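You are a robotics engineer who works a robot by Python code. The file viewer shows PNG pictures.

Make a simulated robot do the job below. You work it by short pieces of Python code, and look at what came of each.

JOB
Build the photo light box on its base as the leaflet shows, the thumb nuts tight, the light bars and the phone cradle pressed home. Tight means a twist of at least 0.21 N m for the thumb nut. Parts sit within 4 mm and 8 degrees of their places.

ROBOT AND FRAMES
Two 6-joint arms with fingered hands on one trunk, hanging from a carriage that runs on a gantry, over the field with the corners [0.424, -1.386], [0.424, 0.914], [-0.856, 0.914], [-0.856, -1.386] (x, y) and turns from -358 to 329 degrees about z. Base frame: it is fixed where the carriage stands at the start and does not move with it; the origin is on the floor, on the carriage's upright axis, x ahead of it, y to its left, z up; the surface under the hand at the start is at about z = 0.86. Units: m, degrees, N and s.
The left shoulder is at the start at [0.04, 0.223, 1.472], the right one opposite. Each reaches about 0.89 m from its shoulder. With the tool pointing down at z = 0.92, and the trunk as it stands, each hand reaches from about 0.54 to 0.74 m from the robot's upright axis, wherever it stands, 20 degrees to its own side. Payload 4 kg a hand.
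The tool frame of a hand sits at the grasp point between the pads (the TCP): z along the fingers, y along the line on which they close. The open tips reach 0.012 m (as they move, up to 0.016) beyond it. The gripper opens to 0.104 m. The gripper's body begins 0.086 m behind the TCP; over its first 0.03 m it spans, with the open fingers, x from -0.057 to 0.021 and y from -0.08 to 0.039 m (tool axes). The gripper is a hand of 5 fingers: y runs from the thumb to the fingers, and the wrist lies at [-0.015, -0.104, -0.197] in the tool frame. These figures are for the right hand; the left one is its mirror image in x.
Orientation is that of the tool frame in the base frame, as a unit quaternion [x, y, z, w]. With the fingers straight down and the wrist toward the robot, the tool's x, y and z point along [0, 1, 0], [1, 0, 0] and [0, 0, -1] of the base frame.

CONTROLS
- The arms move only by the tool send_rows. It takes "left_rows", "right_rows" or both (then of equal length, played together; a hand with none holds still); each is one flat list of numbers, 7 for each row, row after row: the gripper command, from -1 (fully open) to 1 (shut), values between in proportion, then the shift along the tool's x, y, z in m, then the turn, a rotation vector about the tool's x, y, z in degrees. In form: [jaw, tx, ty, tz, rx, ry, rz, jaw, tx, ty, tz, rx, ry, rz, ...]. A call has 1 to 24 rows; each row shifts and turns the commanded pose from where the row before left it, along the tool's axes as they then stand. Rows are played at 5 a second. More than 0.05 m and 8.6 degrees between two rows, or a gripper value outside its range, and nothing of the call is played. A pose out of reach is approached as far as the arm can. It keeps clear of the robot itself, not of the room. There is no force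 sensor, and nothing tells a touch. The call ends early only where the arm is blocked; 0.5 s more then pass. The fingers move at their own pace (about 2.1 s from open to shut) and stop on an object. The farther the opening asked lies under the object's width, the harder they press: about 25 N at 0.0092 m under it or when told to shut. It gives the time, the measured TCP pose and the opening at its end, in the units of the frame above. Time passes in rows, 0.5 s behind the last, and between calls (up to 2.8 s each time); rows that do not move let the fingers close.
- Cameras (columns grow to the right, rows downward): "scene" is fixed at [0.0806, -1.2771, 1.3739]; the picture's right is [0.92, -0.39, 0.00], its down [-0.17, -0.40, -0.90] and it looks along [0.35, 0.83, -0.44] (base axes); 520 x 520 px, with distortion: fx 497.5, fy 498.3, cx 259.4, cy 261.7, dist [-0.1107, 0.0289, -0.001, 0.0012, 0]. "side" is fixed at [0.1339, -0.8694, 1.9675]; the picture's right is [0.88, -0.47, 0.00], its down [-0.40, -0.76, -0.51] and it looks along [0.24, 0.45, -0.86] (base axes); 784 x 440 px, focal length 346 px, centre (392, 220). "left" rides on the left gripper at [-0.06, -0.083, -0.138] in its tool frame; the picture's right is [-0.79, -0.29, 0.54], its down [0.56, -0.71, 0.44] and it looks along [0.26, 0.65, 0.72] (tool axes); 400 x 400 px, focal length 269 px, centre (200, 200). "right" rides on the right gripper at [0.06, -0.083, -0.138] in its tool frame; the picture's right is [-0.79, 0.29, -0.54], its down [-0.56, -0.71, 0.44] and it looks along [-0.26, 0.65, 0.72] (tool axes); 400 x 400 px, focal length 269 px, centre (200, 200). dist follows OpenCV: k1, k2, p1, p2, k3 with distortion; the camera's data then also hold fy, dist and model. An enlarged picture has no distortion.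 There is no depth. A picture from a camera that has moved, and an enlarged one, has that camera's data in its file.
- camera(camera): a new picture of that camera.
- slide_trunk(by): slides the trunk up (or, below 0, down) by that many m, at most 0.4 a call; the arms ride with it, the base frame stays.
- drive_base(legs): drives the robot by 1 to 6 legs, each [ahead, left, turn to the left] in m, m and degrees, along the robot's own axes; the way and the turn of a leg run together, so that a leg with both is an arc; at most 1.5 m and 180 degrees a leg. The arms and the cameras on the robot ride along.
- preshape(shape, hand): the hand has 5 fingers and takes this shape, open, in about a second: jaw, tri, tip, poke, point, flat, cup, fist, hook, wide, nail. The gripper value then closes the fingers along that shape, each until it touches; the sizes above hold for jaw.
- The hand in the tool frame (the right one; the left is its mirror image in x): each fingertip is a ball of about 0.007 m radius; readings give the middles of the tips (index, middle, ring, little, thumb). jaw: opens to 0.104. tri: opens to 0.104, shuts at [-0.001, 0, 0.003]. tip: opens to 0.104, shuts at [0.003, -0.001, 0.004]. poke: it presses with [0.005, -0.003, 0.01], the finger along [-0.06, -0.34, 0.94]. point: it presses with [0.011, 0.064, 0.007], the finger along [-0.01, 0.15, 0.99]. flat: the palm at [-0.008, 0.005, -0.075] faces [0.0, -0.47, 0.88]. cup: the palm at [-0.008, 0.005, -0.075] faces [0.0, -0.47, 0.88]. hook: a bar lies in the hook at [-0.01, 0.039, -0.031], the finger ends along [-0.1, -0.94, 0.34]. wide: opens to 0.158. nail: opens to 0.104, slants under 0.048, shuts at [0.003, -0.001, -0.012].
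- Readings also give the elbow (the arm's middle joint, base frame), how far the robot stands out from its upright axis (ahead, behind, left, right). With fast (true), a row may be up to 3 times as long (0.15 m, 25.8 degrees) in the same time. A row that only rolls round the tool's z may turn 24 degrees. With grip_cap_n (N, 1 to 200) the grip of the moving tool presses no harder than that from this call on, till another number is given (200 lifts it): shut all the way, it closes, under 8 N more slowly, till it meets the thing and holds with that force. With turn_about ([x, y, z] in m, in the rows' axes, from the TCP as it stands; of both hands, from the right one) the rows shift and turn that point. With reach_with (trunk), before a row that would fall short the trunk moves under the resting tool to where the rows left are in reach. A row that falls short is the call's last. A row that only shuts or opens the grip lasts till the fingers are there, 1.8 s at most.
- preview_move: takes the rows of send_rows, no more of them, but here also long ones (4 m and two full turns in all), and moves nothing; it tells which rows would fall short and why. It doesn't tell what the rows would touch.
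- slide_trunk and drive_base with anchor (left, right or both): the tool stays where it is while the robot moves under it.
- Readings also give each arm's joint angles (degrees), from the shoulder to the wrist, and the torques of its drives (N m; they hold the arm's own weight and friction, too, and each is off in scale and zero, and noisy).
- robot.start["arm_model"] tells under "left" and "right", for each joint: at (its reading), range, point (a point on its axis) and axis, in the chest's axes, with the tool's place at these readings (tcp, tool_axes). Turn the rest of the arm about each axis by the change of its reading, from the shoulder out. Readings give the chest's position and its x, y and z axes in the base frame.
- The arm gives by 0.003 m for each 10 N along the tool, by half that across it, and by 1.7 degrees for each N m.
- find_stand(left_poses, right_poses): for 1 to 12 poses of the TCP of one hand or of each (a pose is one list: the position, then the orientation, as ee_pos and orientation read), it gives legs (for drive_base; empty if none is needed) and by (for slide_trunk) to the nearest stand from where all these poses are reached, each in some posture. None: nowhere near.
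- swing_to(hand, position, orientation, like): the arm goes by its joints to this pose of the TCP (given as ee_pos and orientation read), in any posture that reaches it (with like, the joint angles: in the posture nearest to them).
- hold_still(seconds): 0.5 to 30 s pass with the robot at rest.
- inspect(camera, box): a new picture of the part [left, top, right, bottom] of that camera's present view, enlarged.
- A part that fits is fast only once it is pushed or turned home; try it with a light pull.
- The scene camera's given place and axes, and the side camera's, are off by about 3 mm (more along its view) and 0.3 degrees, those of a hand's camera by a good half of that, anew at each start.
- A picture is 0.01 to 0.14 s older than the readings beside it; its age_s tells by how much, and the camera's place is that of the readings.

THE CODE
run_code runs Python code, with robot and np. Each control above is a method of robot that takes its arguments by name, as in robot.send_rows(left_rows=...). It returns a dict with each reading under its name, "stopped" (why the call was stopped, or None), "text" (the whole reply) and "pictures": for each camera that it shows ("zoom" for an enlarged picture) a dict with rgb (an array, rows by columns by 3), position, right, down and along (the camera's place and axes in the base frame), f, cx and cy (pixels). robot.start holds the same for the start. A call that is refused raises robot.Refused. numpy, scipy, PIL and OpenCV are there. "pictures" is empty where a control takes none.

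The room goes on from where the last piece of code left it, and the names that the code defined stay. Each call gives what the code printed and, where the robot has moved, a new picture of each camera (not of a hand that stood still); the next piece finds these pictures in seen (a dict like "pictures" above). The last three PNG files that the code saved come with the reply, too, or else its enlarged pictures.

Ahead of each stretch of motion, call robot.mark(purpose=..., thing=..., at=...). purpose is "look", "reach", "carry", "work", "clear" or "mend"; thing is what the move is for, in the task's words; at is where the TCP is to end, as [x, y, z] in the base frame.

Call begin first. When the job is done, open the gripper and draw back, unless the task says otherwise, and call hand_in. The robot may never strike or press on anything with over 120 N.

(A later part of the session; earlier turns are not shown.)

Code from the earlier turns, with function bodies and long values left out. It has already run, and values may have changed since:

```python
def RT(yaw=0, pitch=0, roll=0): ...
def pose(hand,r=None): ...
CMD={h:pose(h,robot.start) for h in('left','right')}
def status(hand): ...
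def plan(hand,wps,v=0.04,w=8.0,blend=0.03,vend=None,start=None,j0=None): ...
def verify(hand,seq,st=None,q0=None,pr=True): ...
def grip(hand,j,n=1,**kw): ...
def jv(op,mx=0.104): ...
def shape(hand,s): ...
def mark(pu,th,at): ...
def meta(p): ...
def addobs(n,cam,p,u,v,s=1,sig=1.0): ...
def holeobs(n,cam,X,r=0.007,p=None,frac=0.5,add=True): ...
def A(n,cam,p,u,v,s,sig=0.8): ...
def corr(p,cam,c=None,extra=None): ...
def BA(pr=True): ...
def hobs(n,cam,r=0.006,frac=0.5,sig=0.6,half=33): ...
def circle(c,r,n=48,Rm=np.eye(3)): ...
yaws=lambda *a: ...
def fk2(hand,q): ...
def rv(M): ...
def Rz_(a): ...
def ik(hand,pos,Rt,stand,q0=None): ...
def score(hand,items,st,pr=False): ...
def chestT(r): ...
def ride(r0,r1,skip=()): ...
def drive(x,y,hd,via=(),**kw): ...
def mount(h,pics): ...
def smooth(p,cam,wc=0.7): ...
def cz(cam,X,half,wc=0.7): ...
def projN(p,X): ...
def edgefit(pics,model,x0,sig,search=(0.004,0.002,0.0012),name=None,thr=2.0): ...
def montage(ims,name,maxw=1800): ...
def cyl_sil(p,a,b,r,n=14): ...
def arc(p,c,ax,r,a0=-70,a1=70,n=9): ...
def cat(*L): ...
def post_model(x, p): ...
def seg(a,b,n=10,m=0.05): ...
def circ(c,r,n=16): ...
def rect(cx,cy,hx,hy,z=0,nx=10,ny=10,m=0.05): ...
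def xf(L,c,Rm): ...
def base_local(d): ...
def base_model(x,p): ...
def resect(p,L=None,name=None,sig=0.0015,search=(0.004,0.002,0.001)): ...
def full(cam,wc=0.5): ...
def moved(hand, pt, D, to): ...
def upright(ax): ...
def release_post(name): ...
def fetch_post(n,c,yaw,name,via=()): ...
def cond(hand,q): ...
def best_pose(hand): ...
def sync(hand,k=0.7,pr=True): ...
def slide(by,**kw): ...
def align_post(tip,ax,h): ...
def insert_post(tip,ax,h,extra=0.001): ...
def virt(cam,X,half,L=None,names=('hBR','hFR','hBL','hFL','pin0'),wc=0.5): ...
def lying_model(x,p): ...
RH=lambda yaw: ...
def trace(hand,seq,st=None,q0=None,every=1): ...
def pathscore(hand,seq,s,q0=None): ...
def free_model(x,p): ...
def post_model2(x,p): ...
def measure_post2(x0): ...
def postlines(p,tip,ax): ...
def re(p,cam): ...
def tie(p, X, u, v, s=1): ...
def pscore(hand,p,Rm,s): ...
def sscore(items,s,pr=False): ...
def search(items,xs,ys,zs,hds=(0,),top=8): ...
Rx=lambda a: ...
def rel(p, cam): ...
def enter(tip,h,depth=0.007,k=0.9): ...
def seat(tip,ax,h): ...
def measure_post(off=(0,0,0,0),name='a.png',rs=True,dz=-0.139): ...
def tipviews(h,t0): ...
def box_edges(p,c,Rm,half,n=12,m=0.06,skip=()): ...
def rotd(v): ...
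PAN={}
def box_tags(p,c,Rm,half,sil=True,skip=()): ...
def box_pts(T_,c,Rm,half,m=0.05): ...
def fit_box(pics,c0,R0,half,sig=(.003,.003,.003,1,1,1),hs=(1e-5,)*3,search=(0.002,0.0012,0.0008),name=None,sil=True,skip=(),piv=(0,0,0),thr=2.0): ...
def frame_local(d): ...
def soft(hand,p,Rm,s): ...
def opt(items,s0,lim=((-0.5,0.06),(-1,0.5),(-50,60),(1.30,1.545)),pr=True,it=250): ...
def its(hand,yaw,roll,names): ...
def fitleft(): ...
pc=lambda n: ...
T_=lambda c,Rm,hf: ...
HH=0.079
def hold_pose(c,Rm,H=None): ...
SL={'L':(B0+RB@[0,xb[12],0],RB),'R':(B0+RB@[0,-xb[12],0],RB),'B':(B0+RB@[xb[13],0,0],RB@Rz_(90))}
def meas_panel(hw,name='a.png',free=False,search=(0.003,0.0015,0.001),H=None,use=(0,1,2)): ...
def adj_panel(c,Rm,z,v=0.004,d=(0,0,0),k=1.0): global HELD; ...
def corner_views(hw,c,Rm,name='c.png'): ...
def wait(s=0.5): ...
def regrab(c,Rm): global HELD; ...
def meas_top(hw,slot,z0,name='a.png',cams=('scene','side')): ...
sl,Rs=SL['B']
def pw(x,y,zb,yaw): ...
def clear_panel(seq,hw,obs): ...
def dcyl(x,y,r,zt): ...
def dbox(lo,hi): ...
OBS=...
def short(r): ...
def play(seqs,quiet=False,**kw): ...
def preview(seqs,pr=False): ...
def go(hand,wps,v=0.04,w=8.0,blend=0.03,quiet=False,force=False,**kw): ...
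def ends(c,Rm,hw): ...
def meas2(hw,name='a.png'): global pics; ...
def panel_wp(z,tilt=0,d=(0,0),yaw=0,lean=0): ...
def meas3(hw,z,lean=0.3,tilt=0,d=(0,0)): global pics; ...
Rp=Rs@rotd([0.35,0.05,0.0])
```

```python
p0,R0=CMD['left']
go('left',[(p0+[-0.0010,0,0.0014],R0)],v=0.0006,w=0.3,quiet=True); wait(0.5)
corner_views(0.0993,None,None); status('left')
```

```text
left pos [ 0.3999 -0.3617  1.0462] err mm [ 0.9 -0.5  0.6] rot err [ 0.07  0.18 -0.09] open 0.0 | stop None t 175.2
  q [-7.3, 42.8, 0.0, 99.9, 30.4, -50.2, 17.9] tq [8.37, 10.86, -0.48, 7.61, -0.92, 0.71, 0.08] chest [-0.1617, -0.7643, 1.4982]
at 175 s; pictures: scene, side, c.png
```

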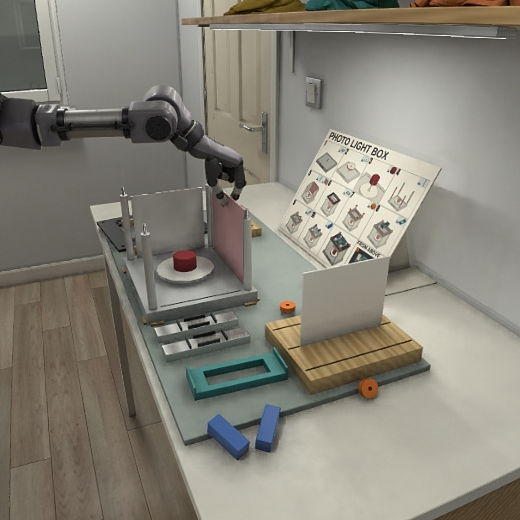

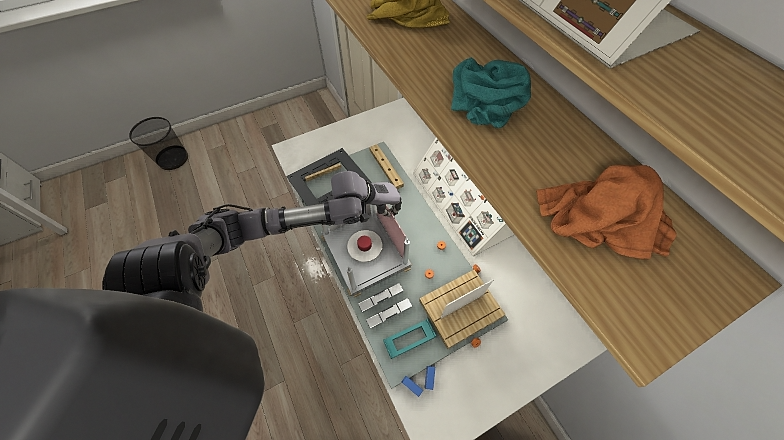

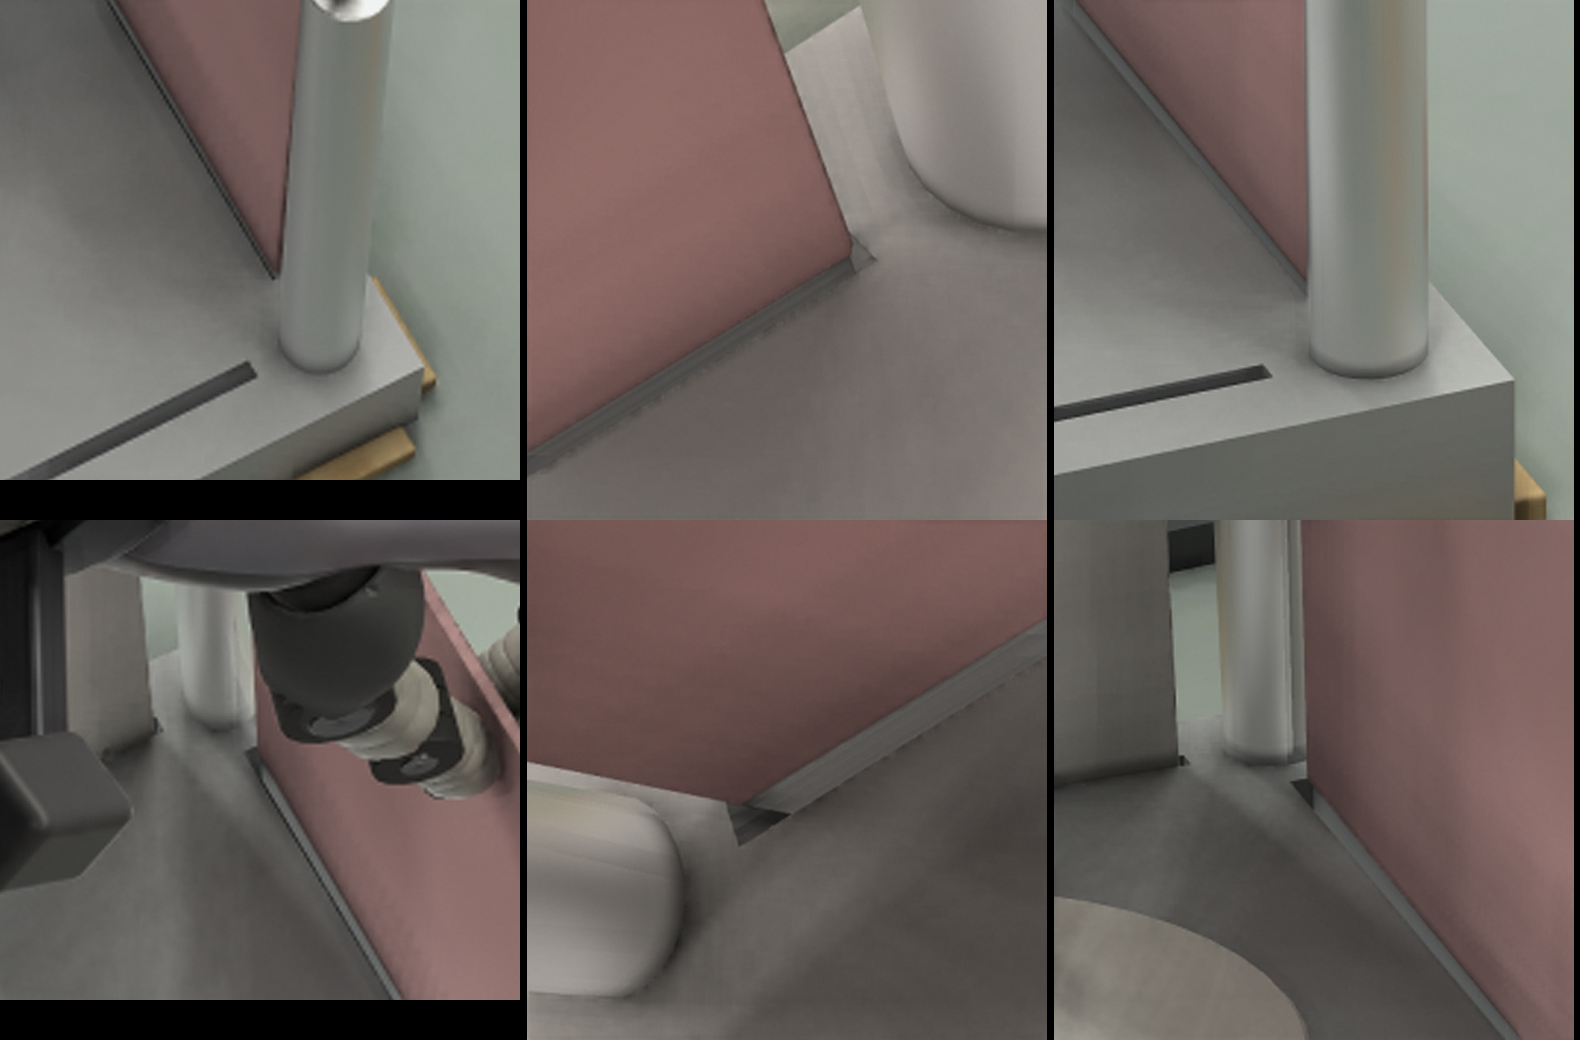

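```python
def nudge(hand,d,rot=(0,0,0),piv=None,v=0.001,w=0.3,ws=0.5):
    p0,R0=CMD[hand]; piv=p0 if piv is None else np.array(piv); D=rotd(rot)
    go(hand,[(piv+D@(p0-piv)+np.array(d,float),D@R0)],v=v,w=w,quiet=True)
    if ws: wait(ws)
nudge('left',[-0.0017,0.0002,0.0004],(0,0,0.3),sl)
corner_views(0.0993,None,None); status('left')
```

```text
left pos [ 0.3978 -0.3625  1.0455] err mm [ 0.5 -1.5 -0.5] rot err [0.2  0.17 0.27] open 0.0 | stop None t 176.6
  q [-7.9, 43.0, 0.0, 100.4, 29.9, -50.0, 19.0] tq [7.86, 10.88, -1.25, 7.81, -0.98, 0.71, 0.03] chest [-0.1617, -0.7643, 1.4982]
at 177 s; pictures: scene, side, c.png
```

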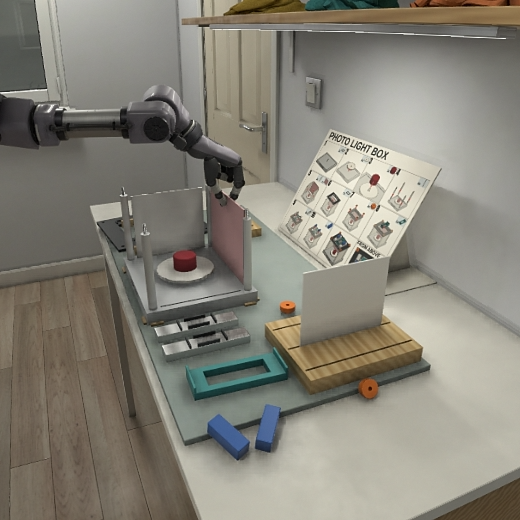

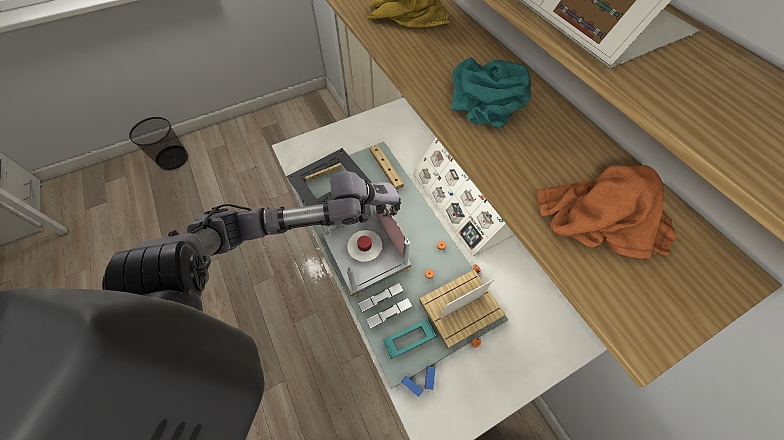

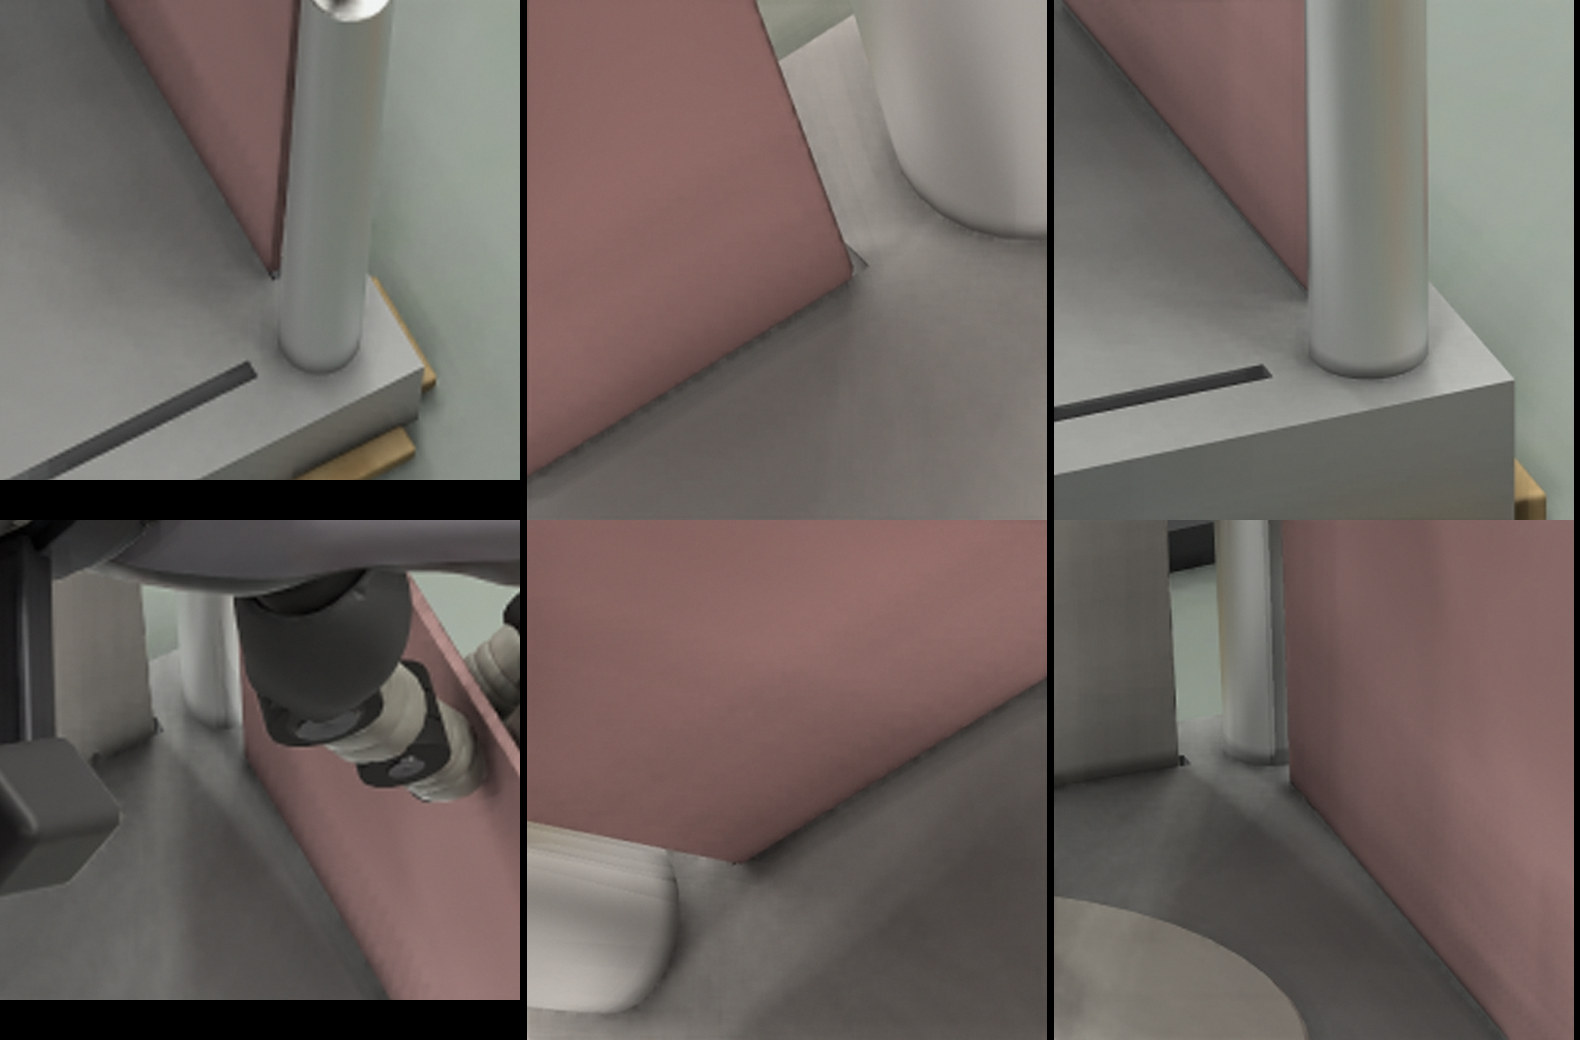

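```python
nudge('left',[0.0008,0,0.0])
corner_views(0.0993,None,None); status('left')
```

```text
left pos [ 0.3986 -0.362   1.0456] err mm [ 0.5 -1.  -0.4] rot err [0.2  0.17 0.27] open 0.0 | stop None t 177.7
  q [-7.6, 42.8, 0.0, 100.2, 29.8, -50.1, 18.8] tq [7.62, 10.52, -1.18, 7.75, -0.97, 0.71, 0.07] chest [-0.1617, -0.7643, 1.4982]
at 178 s; pictures: scene, side, c.png
```

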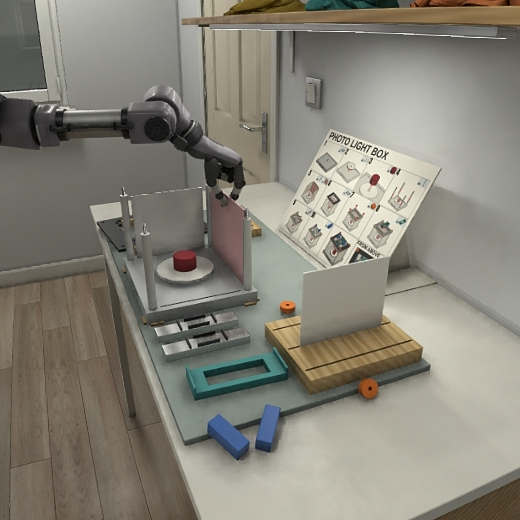

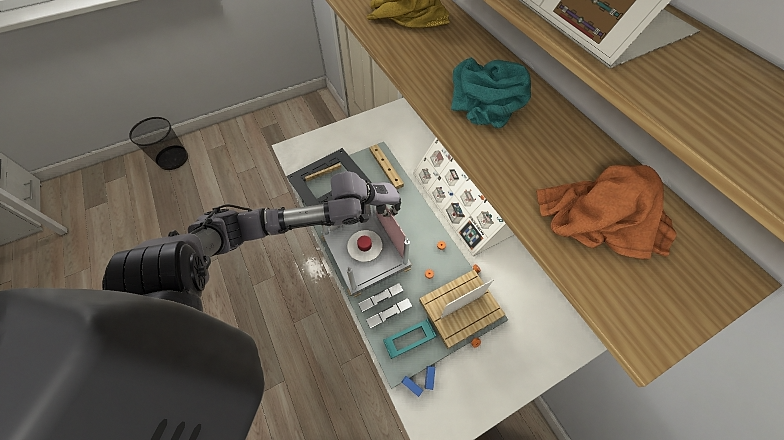

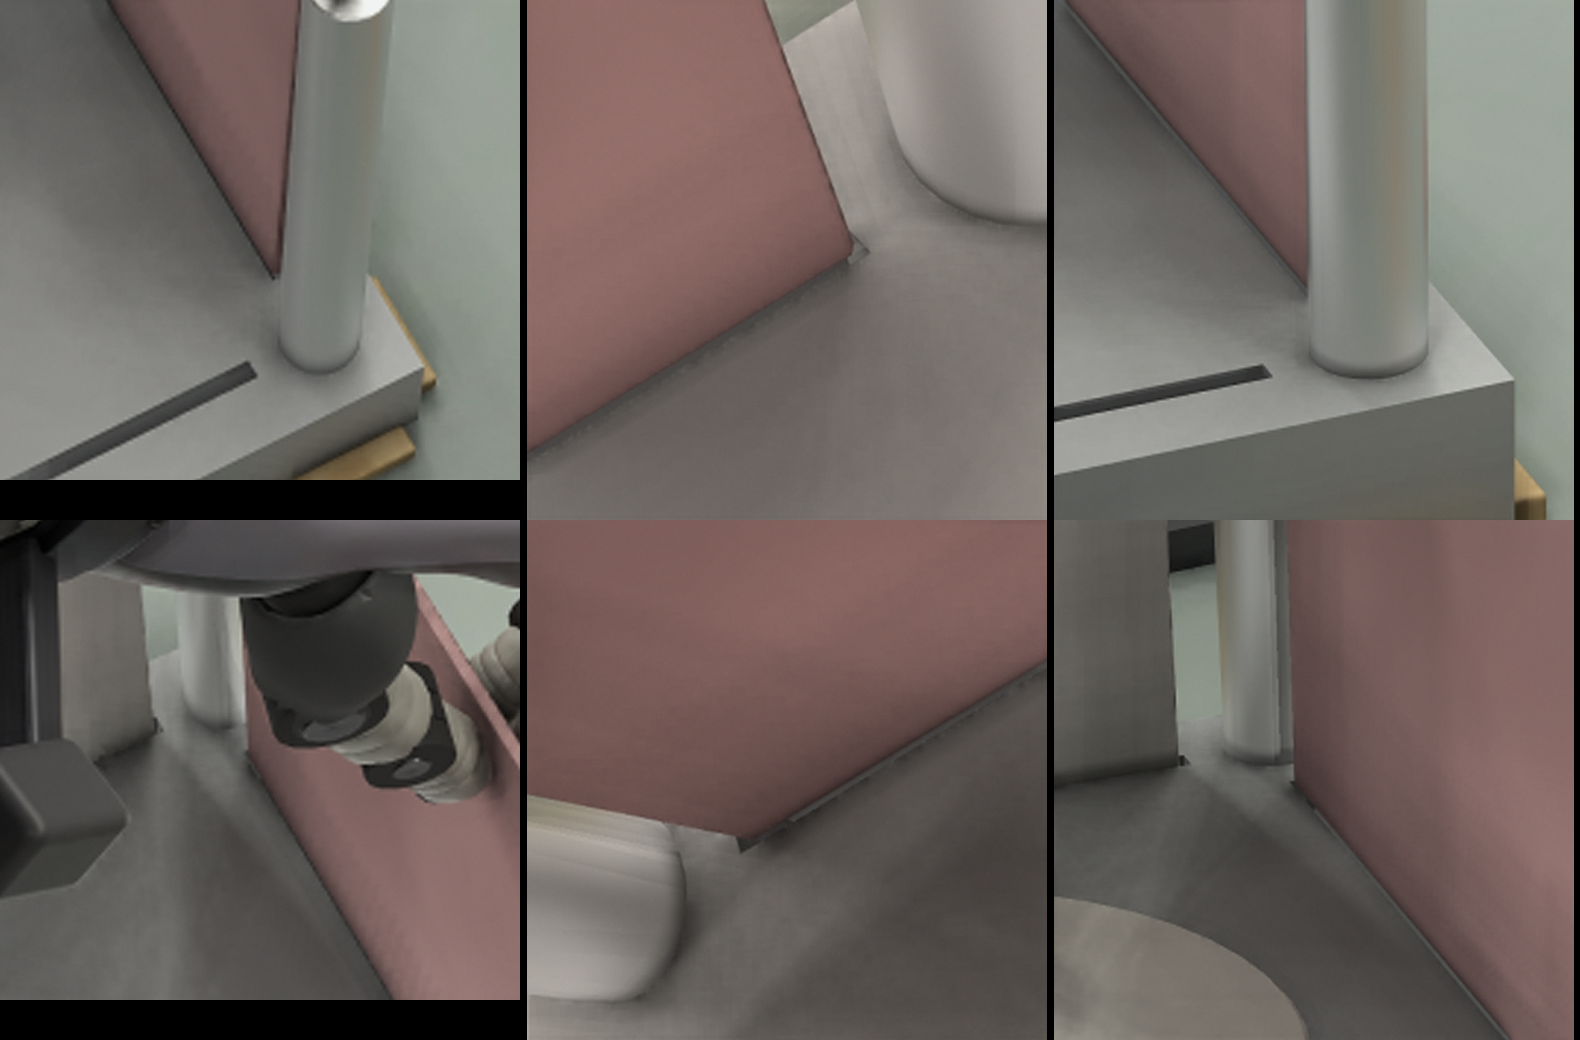

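```python
p0,R0=CMD['left']
go('left',[(p0+[-0.0002,0,-0.0016],R0,None,0.0006),(p0+[-0.0002,0,-0.0045],R0,None,0.0012)],quiet=True)
corner_views(0.0993,None,None); status('left')
```

```text
left pos [ 0.3987 -0.3629  1.0408] err mm [ 0.8 -1.9 -0.7] rot err [0.2  0.17 0.27] open 0.0 | stop None t 179.3
  q [-7.5, 42.1, 0.0, 99.8, 29.4, -50.0, 18.4] tq [7.91, 11.0, -0.46, 8.45, -0.95, 0.66, 0.11] chest [-0.1617, -0.7642, 1.4982]
at 179 s; pictures: scene, left, side, c.png
```

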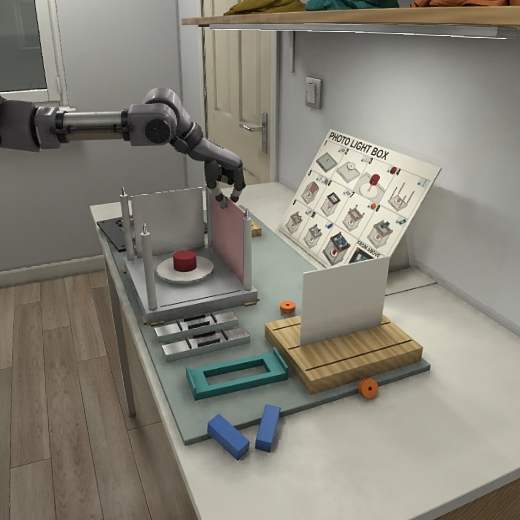

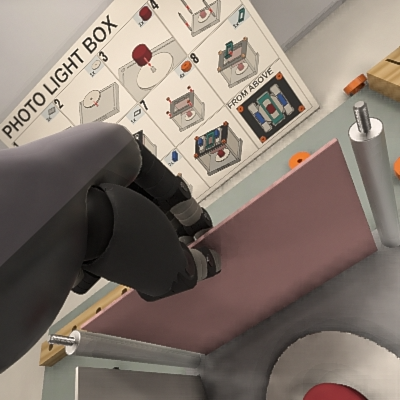

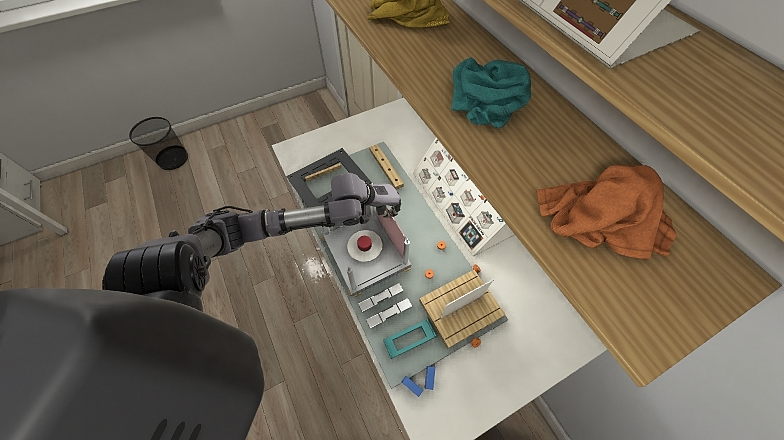

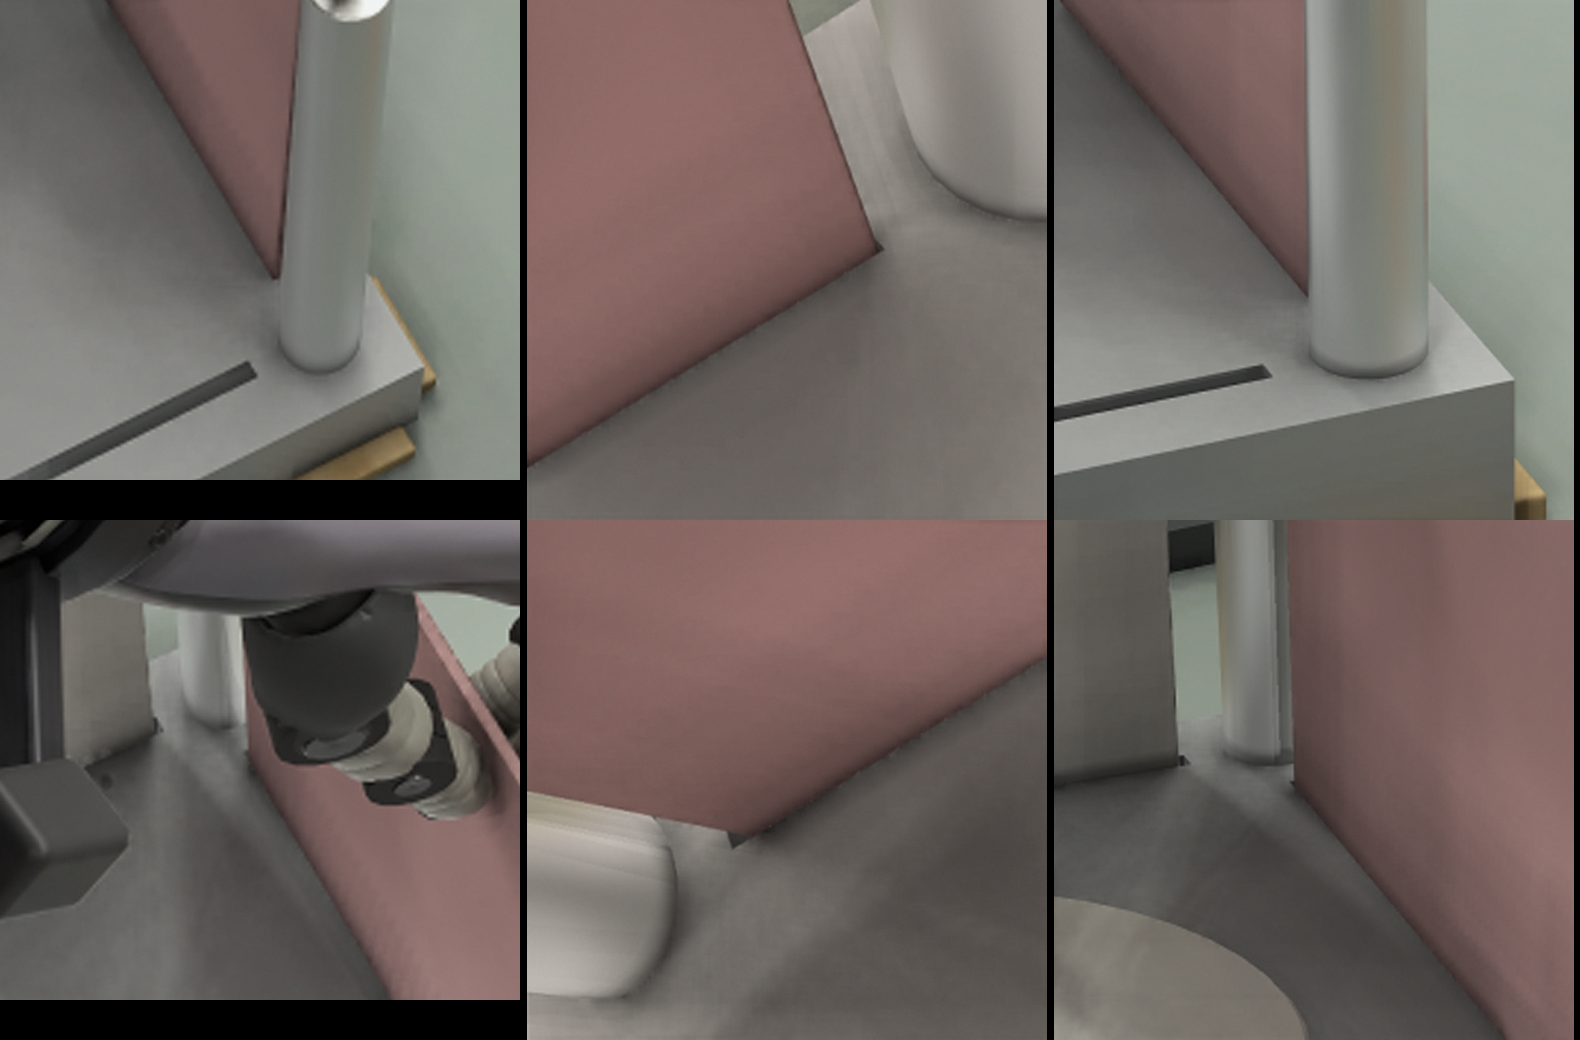

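```python
p0,R0=CMD['left']
go('left',[(p0+[0,0,-0.0085],R0)],v=0.0025,quiet=True); status('left')
def meas_top(hw,slot,z0,name='a.png',cams=('scene','side')):
    s_,R_=SL[slot]; c0=s_+[0,0,z0/2]
    pics=[cz(c,c0,{'scene':62,'side':36}[c]) for c in cams]
    c,Rm,hf=fit_box(pics,c0,R_,[hw,0.0015,z0/2],sig=(.001,.001,.002,1,1,.3),hs=(1e-5,1e-5,.002),search=(0.003,0.0015,0.001),name=name,sil=False)
    print('top z',[round((c+Rm@[a*hw,0,hf[2]])[2],4) for a in(-1,1)],'bottom',round(c[2]-hf[2],4),'off',np.round(R_.T@(c-c0)*1e3,1),'rot',np.round(np.degrees(rv(R_.T@Rm)),2))
    return c,Rm,hf
c,Rm,hf=meas_top(0.0993,'B',0.146)
assert c[2]+hf[2]<1.0455 and abs(pose('left')[0][2]-CMD['left'][0][2])<0.003
p0,R0=CMD['left']
mark('clear','pink back panel',p0+[0,0,0.05])
grip('left',jv(0.022),1,quiet=True)
H0=(np.array([0.0012,-0.0045,0.0655]),RT(-90).T@rotd([3.8,0,3.8]))
gp,gR=hold_pose(PAN['w2'][0]-[0,0,HH],np.eye(3),H0)
mark('reach','white side panel',gp)
go('left',[(p0+[0,0,0.055],None,jv(0.024),0.02),((0.435,-0.48,1.09),RT(-30),None),((0.472,-0.64,1.068),RT(-80),None),(gp+[0,0,0.036],gR,None,0.02)],v=0.04,blend=0.03)
c,Rm,hf=meas_top(0.0993,'B',0.146)
```

```text
left pos [ 0.3975 -0.3632  1.0322] err mm [-0.4 -2.2 -0.8] rot err [0.2  0.17 0.27] open 0.0 | stop None t 180.6
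  q [-7.2, 41.0, 0.0, 98.4, 29.2, -49.2, 17.2] tq [8.56, 10.27, -0.87, 7.23, -0.98, 0.65, 0.01] chest [-0.1617, -0.7643, 1.4982]
  edges 110 / 126 inl 87 med mm 0.09
  edges 113 / 126 inl 93 med mm 0.21
top z [np.float64(1.0451), np.float64(1.0452)] bottom 0.8969 off [-2.5  0.6  0.7] rot [ 0.75 -0.03  0.18]
verify left rows 16 margin 21.9 err 0.0 min|q6| 50 max step 11 end q [ 45.   4.   0.  52.  44. -92. -82.]
left pos [ 0.4831 -0.6919  1.0564] err mm [ 2.3 -0.9  0.9] rot err [0.03 0.24 0.24] open 0.0255 | stop None t 185.8
  q [45.1, 4.2, 0.0, 52.1, 43.7, -92.5, -81.7] tq [18.87, 1.19, -1.33, 9.84, 0.03, -0.08, 0.04] chest [-0.1616, -0.7642, 1.4982]
  edges 101 / 126 inl 85 med mm 0.14
  edges 72 / 126 inl 60 med mm 0.24
top z [np.float64(1.0442), np.float64(1.0419)] bottom 0.8948 off [ 2.5 -2.1 -1.4] rot [ 0.55  0.67 -0.49]
at 186 s; pictures: scene, left, side, a.png
```

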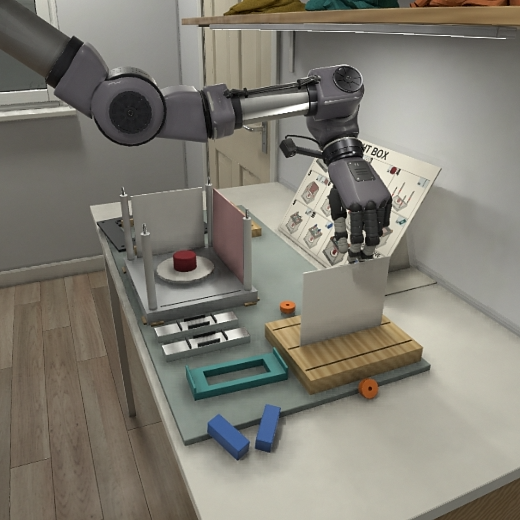

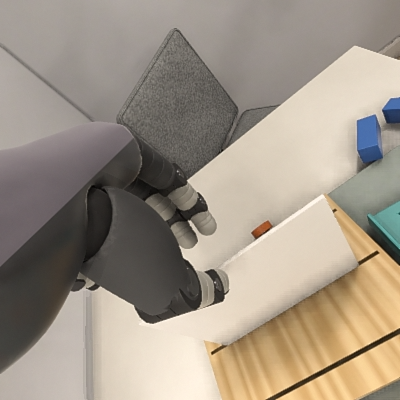

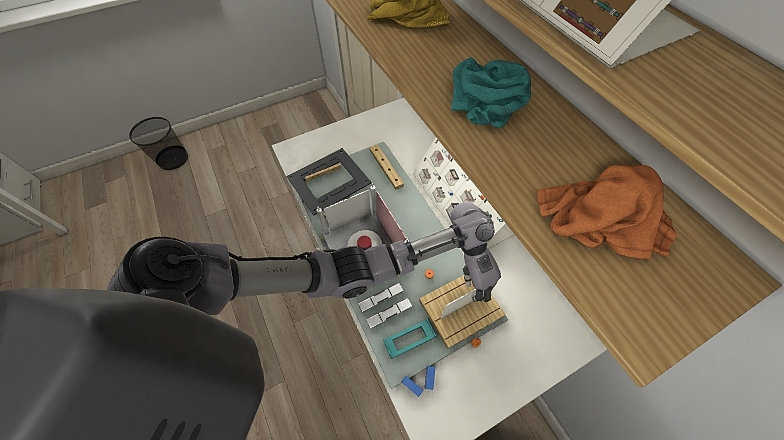

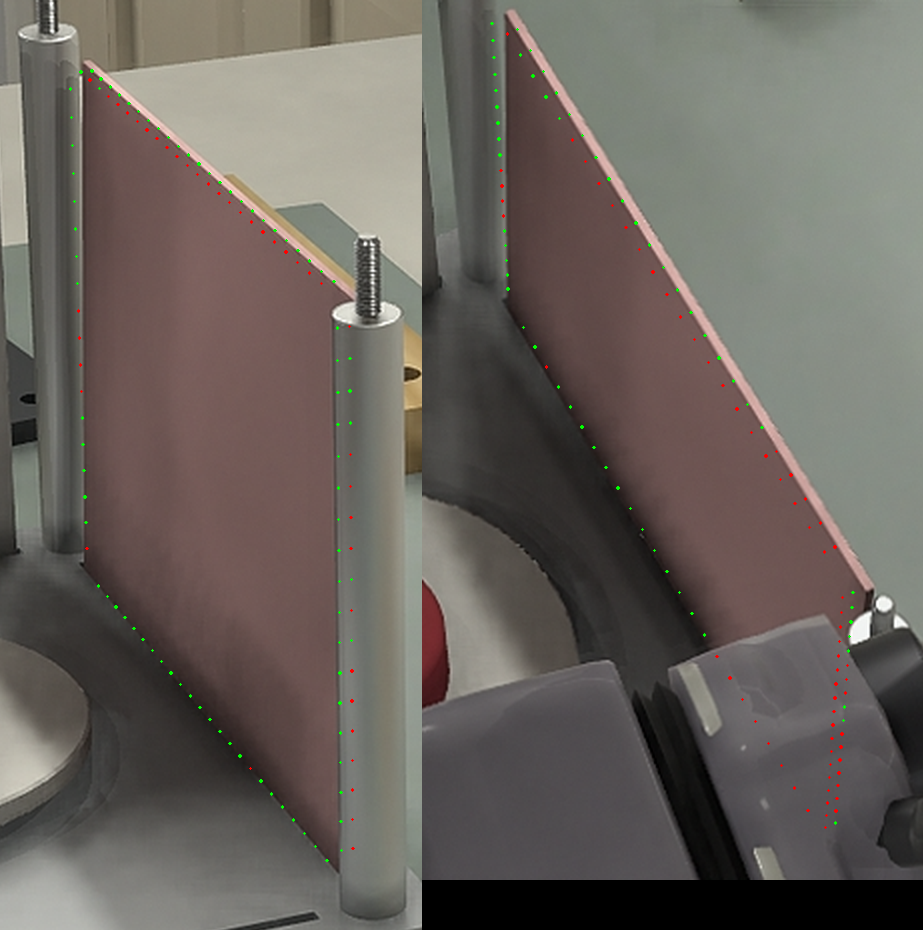

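```python
def meas_lean(hw,slot,l0,name='a.png',cams=('scene','side')):
    s_,R_=SL[slot]; z0=0.146; R0=R_@rotd([l0,0,0]); c0=s_+R0@[0,0,z0/2]
    pics=[cz(c,c0,{'scene':62,'side':36}[c]) for c in cams]
    c,Rm,hf=fit_box(pics,c0,R0,[hw,0.0015,z0/2],sig=(.0005,.0005,.0005,1,.2,.2),hs=(1e-5,1e-5,.0005),search=(0.002,0.0012,0.0008),name=name,sil=False,piv=(0,0,-z0/2))
    print('top z',[round((c+Rm@[a*hw,0,hf[2]])[2],4) for a in(-1,1)],'top off',np.round(R_.T@(c+Rm@[0,0,hf[2]]-s_)*1e3,1),'bottom off',np.round(R_.T@(c-Rm@[0,0,hf[2]]-s_)*1e3,1),'rot',np.round(np.degrees(rv(R_.T@Rm)),2))
meas_lean(0.0993,'B',2.0); meas_lean(0.0795,'L',0,name='b.png')
```

```text
edges 116 / 126 inl 110 med mm 0.06
  edges 100 / 126 inl 86 med mm 0.04
top z [np.float64(1.0429), np.float64(1.0427)] top off [ -0.4  -4.6 145.5] bottom off [-0.5  0.8 -1.4] rot [2.11 0.04 0.02]
  edges 109 / 111 inl 95 med mm 0.07
  edges 107 / 111 inl 104 med mm 0.07
top z [np.float64(1.0432), np.float64(1.0431)] top off [ -0.3   1.  145.8] bottom off [-0.4 -2.1 -0. ] rot [-1.22  0.05  0.14]
at 186 s; pictures: a.png, b.png
```

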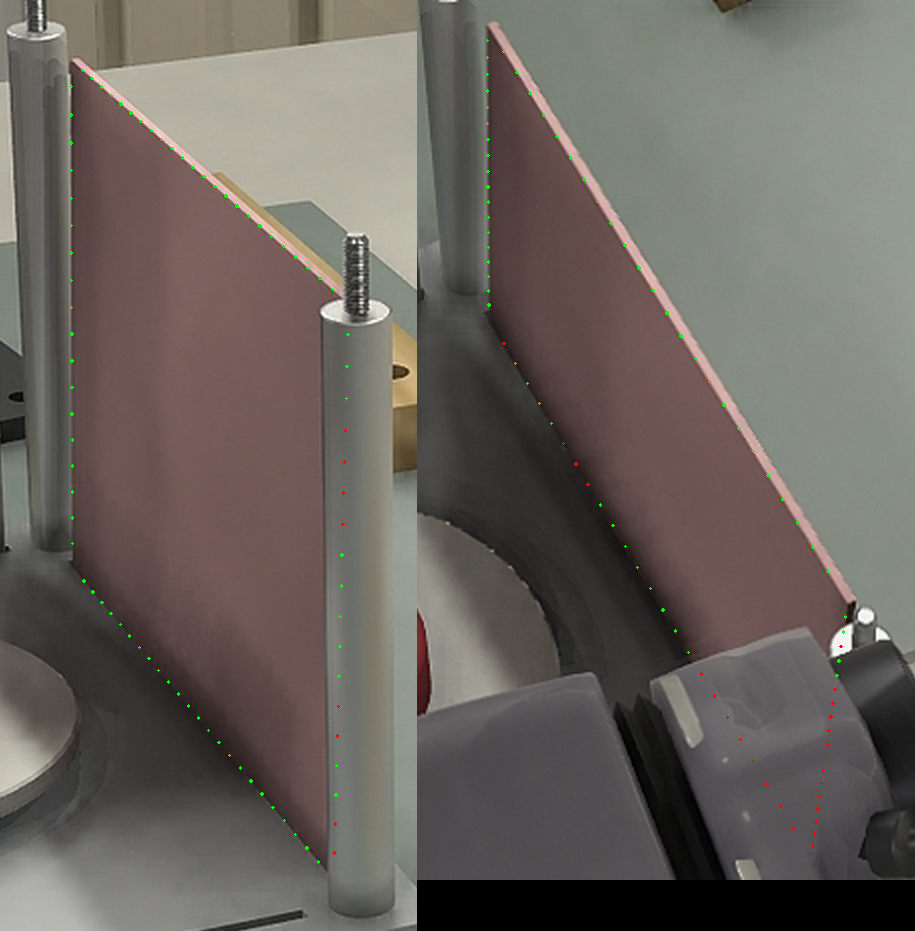

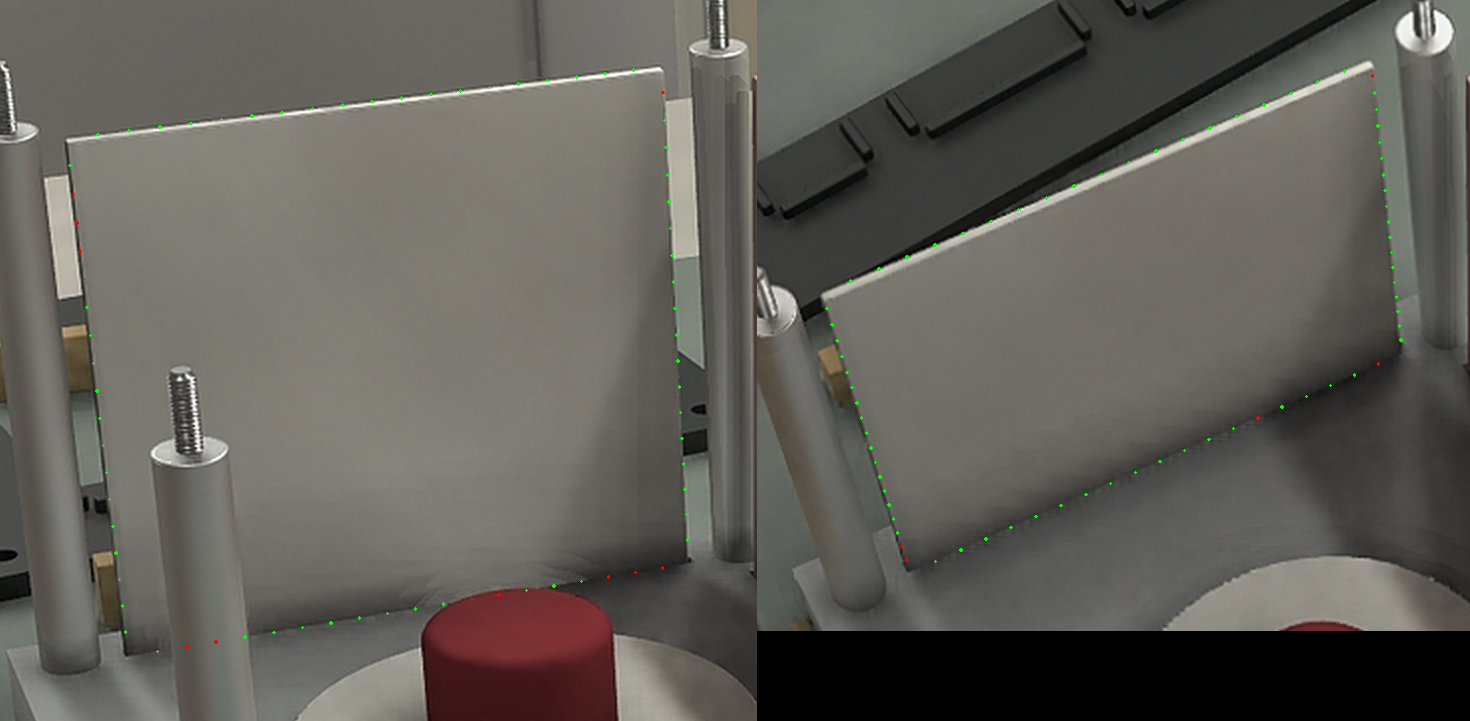

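```python
go('left',[(gp+[-0.0005,0.0005,-0.001],gR,jv(0.018))],v=0.012,w=2,quiet=True)
grip('left',1.0,2,grip_cap_n=18)
sl,Rs=SL['R']
mark('carry','white side panel',sl+[0,0,0.133])
go('left',[(gp+[0,0,0.037],None,None)],v=0.01,quiet=True)
HELD=H0
p_,R_=CMD['left']; c0=p_+R_@HELD[0]+[0,0,0.001]; R0=R_@HELD[1]
pics=[cz('scene',c0,75),cz('side',c0,40),cz('left',c0,190,0.5)]
c,Rm,hf=fit_box(pics,c0,R0,[0.0795,0.0015,HH],sig=(.002,.002,.002,1,1,1.5),search=(0.004,0.002,0.001),name='a.png')
print(c,np.degrees(rv(Rm)),c[2]-HH)
regrab(c,Rm); print(HELD)
```

```text
left pos [ 0.4805 -0.6913  1.0176] err mm [ 0.2 -0.8 -0.9] rot err [0.03 0.24 0.35] open 0.0 | stop None t 189.1
  q [47.0, 4.0, 0.0, 41.6, 43.5, -86.2, -87.4] tq [20.06, 1.92, -0.81, 9.24, 0.04, -0.2, -0.02] chest [-0.1617, -0.7643, 1.4982]
  edges 69 / 76 inl 48 med mm 0.25
  edges 55 / 76 inl 47 med mm 0.13
  edges 63 / 76 inl 58 med mm 0.1
[ 0.4851 -0.6903  0.9923] [ 0.7735 -1.0124  0.1946] 0.9132756065651154
(array([ 0.0041, -0.0053,  0.064 ]), array([[ 0.9975, -0.0697, -0.0145],
       [-0.0683, -0.9944,  0.0808],
       [-0.0201, -0.0797, -0.9966]]))
at 190 s; pictures: scene, left, side, a.png
```

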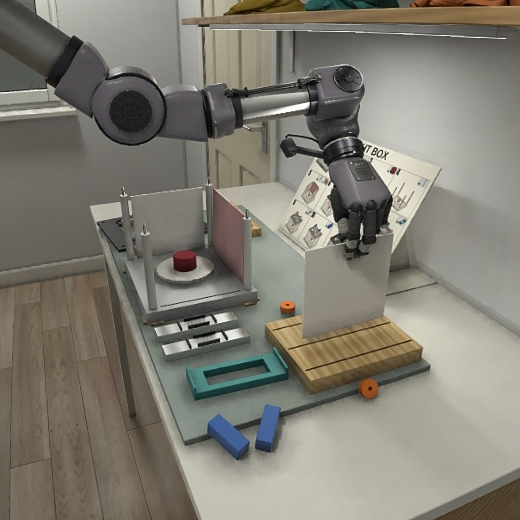

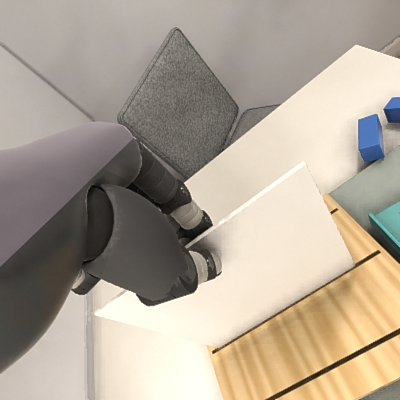

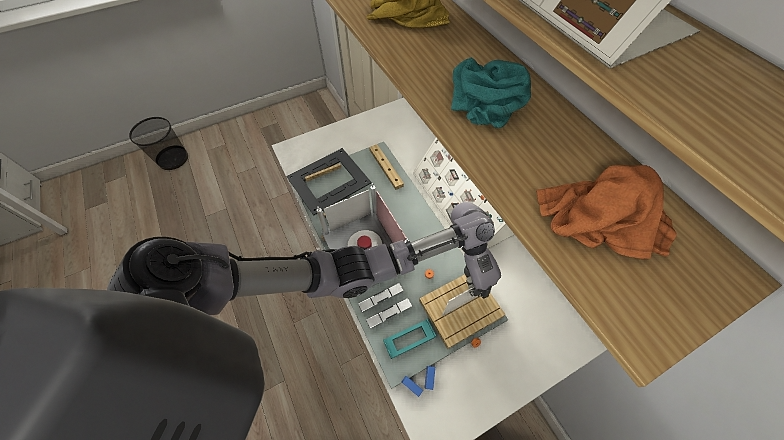

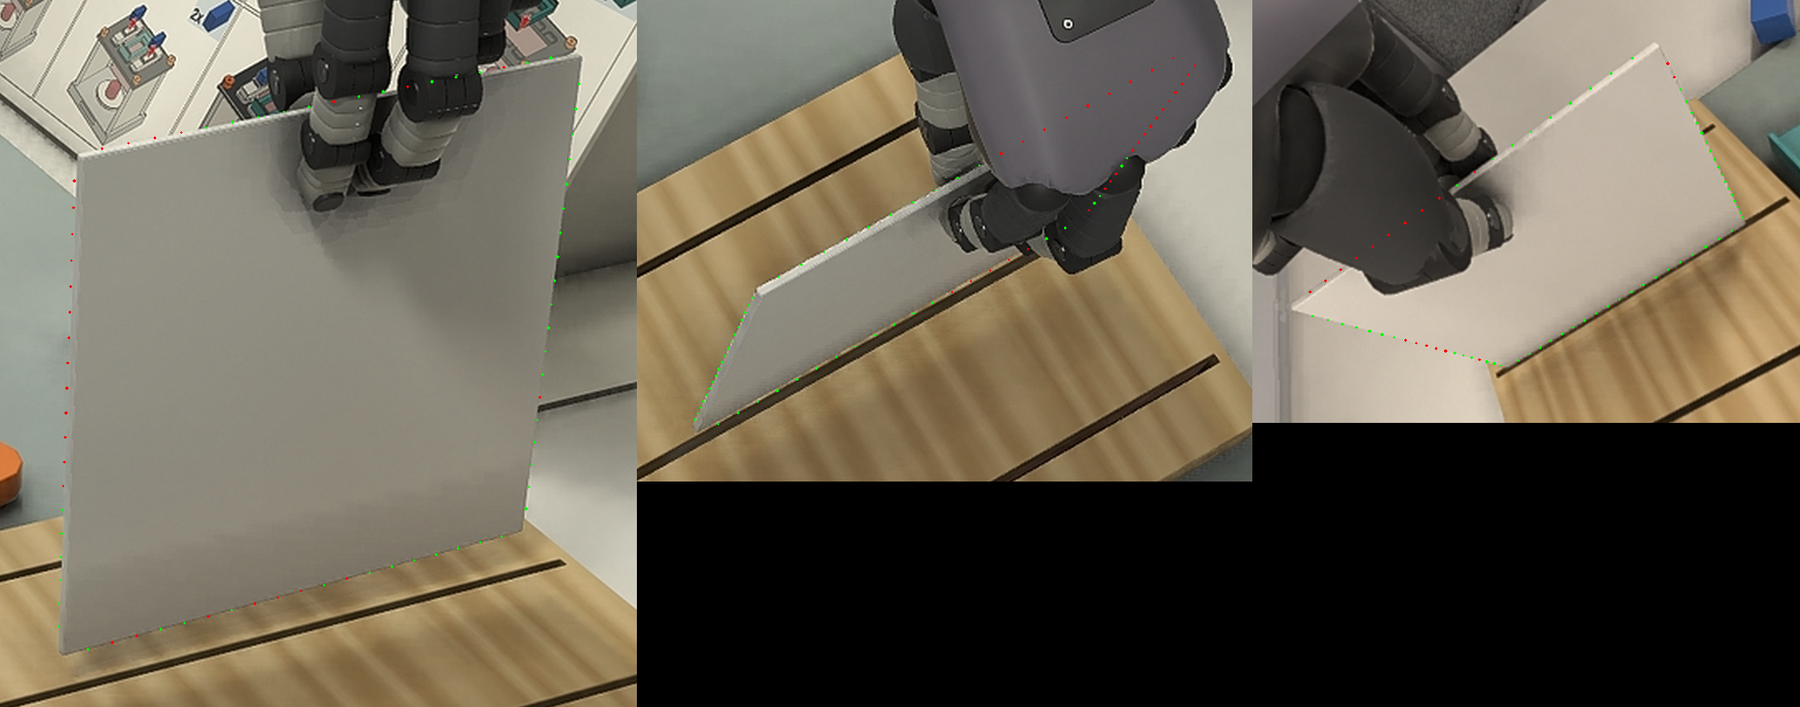

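```python
p_,R_=CMD['left']; c0=p_+R_@H0[0]+[0.001,0,0.002]; R0=rotd([0.8,-0.3,0.1])@R_@H0[1]
pics=[cz('scene',c0,75),cz('side',c0,40),cz('left',c0,190,0.5)]
c,Rm,hf=fit_box(pics,c0,R0,[0.0795,0.0015,HH],sig=(.002,.002,.002,1,1,1.5),search=(0.003,0.0015,0.001),name='a.png')
print(c,np.degrees(rv(Rm)),c[2]-HH); status('left')
regrab(c,Rm); print(HELD)
OBS['pk']=dbox((.396,-.461,.89),(.404,-.261,1.044)); OBS.pop('w2',None)
wps=[pw(0.39,-0.62,0.922,0),pw(0.3027,-0.56,0.922,0),pw(0.3027,-0.51,0.917,0)+(None,0.02),hold_pose(sl+[0,0,0.008+HH],Rs)+(None,0.012)]
seq=plan('left',wps,v=0.035,w=7,blend=0.03); verify('left',seq); clear_panel(seq,0.0795,OBS); r=preview({'left':seq},True)
```

```text
edges 68 / 76 inl 47 med mm 0.24
  edges 56 / 76 inl 48 med mm 0.14
  edges 63 / 76 inl 58 med mm 0.12
[ 0.4851 -0.6903  0.9922] [ 0.7573 -1.0058  0.2036] 0.9132490647257075
left pos [ 0.483  -0.6925  1.0559] err mm [ 2.2 -1.5 -0.6] rot err [0.03 0.24 0.35] open 0.0 | stop None t 190.4
  q [45.4, 4.2, 0.0, 51.6, 43.6, -92.3, -81.7] tq [20.57, 1.75, -1.1, 9.83, 0.08, -0.04, 0.03] chest [-0.1617, -0.7643, 1.4982]
(array([ 0.0041, -0.0053,  0.064 ]), array([[ 0.9975, -0.0699, -0.0144],
       [-0.0685, -0.9944,  0.0806],
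       [-0.02  , -0.0794, -0.9966]]))
verify left rows 13 margin 12.4 err 0.0 min|q6| 89 max step 11 end q [  2.  43.   0.  99.  84. -89. -73.]
{'pFL': 222.8, 'pBL': 223.0, 'pFR': 7.7, 'pBR': 8.3, 'knob': 91.9, 'disc': 58.9, 'w1': 227.8, 'rack': 13.6, 'batt': 30.5, 'pk': 20.4}
every row is in reach
left fingertips at the last pose, as now bent (base frame): [[0.294, -0.481, 1.045], [0.31, -0.481, 1.046], [0.329, -0.468, 1.113], [0.346, -0.466, 1.117], [0.301, -0.469, 1.046]]
at 190 s; pictures: scene, side, a.png
```

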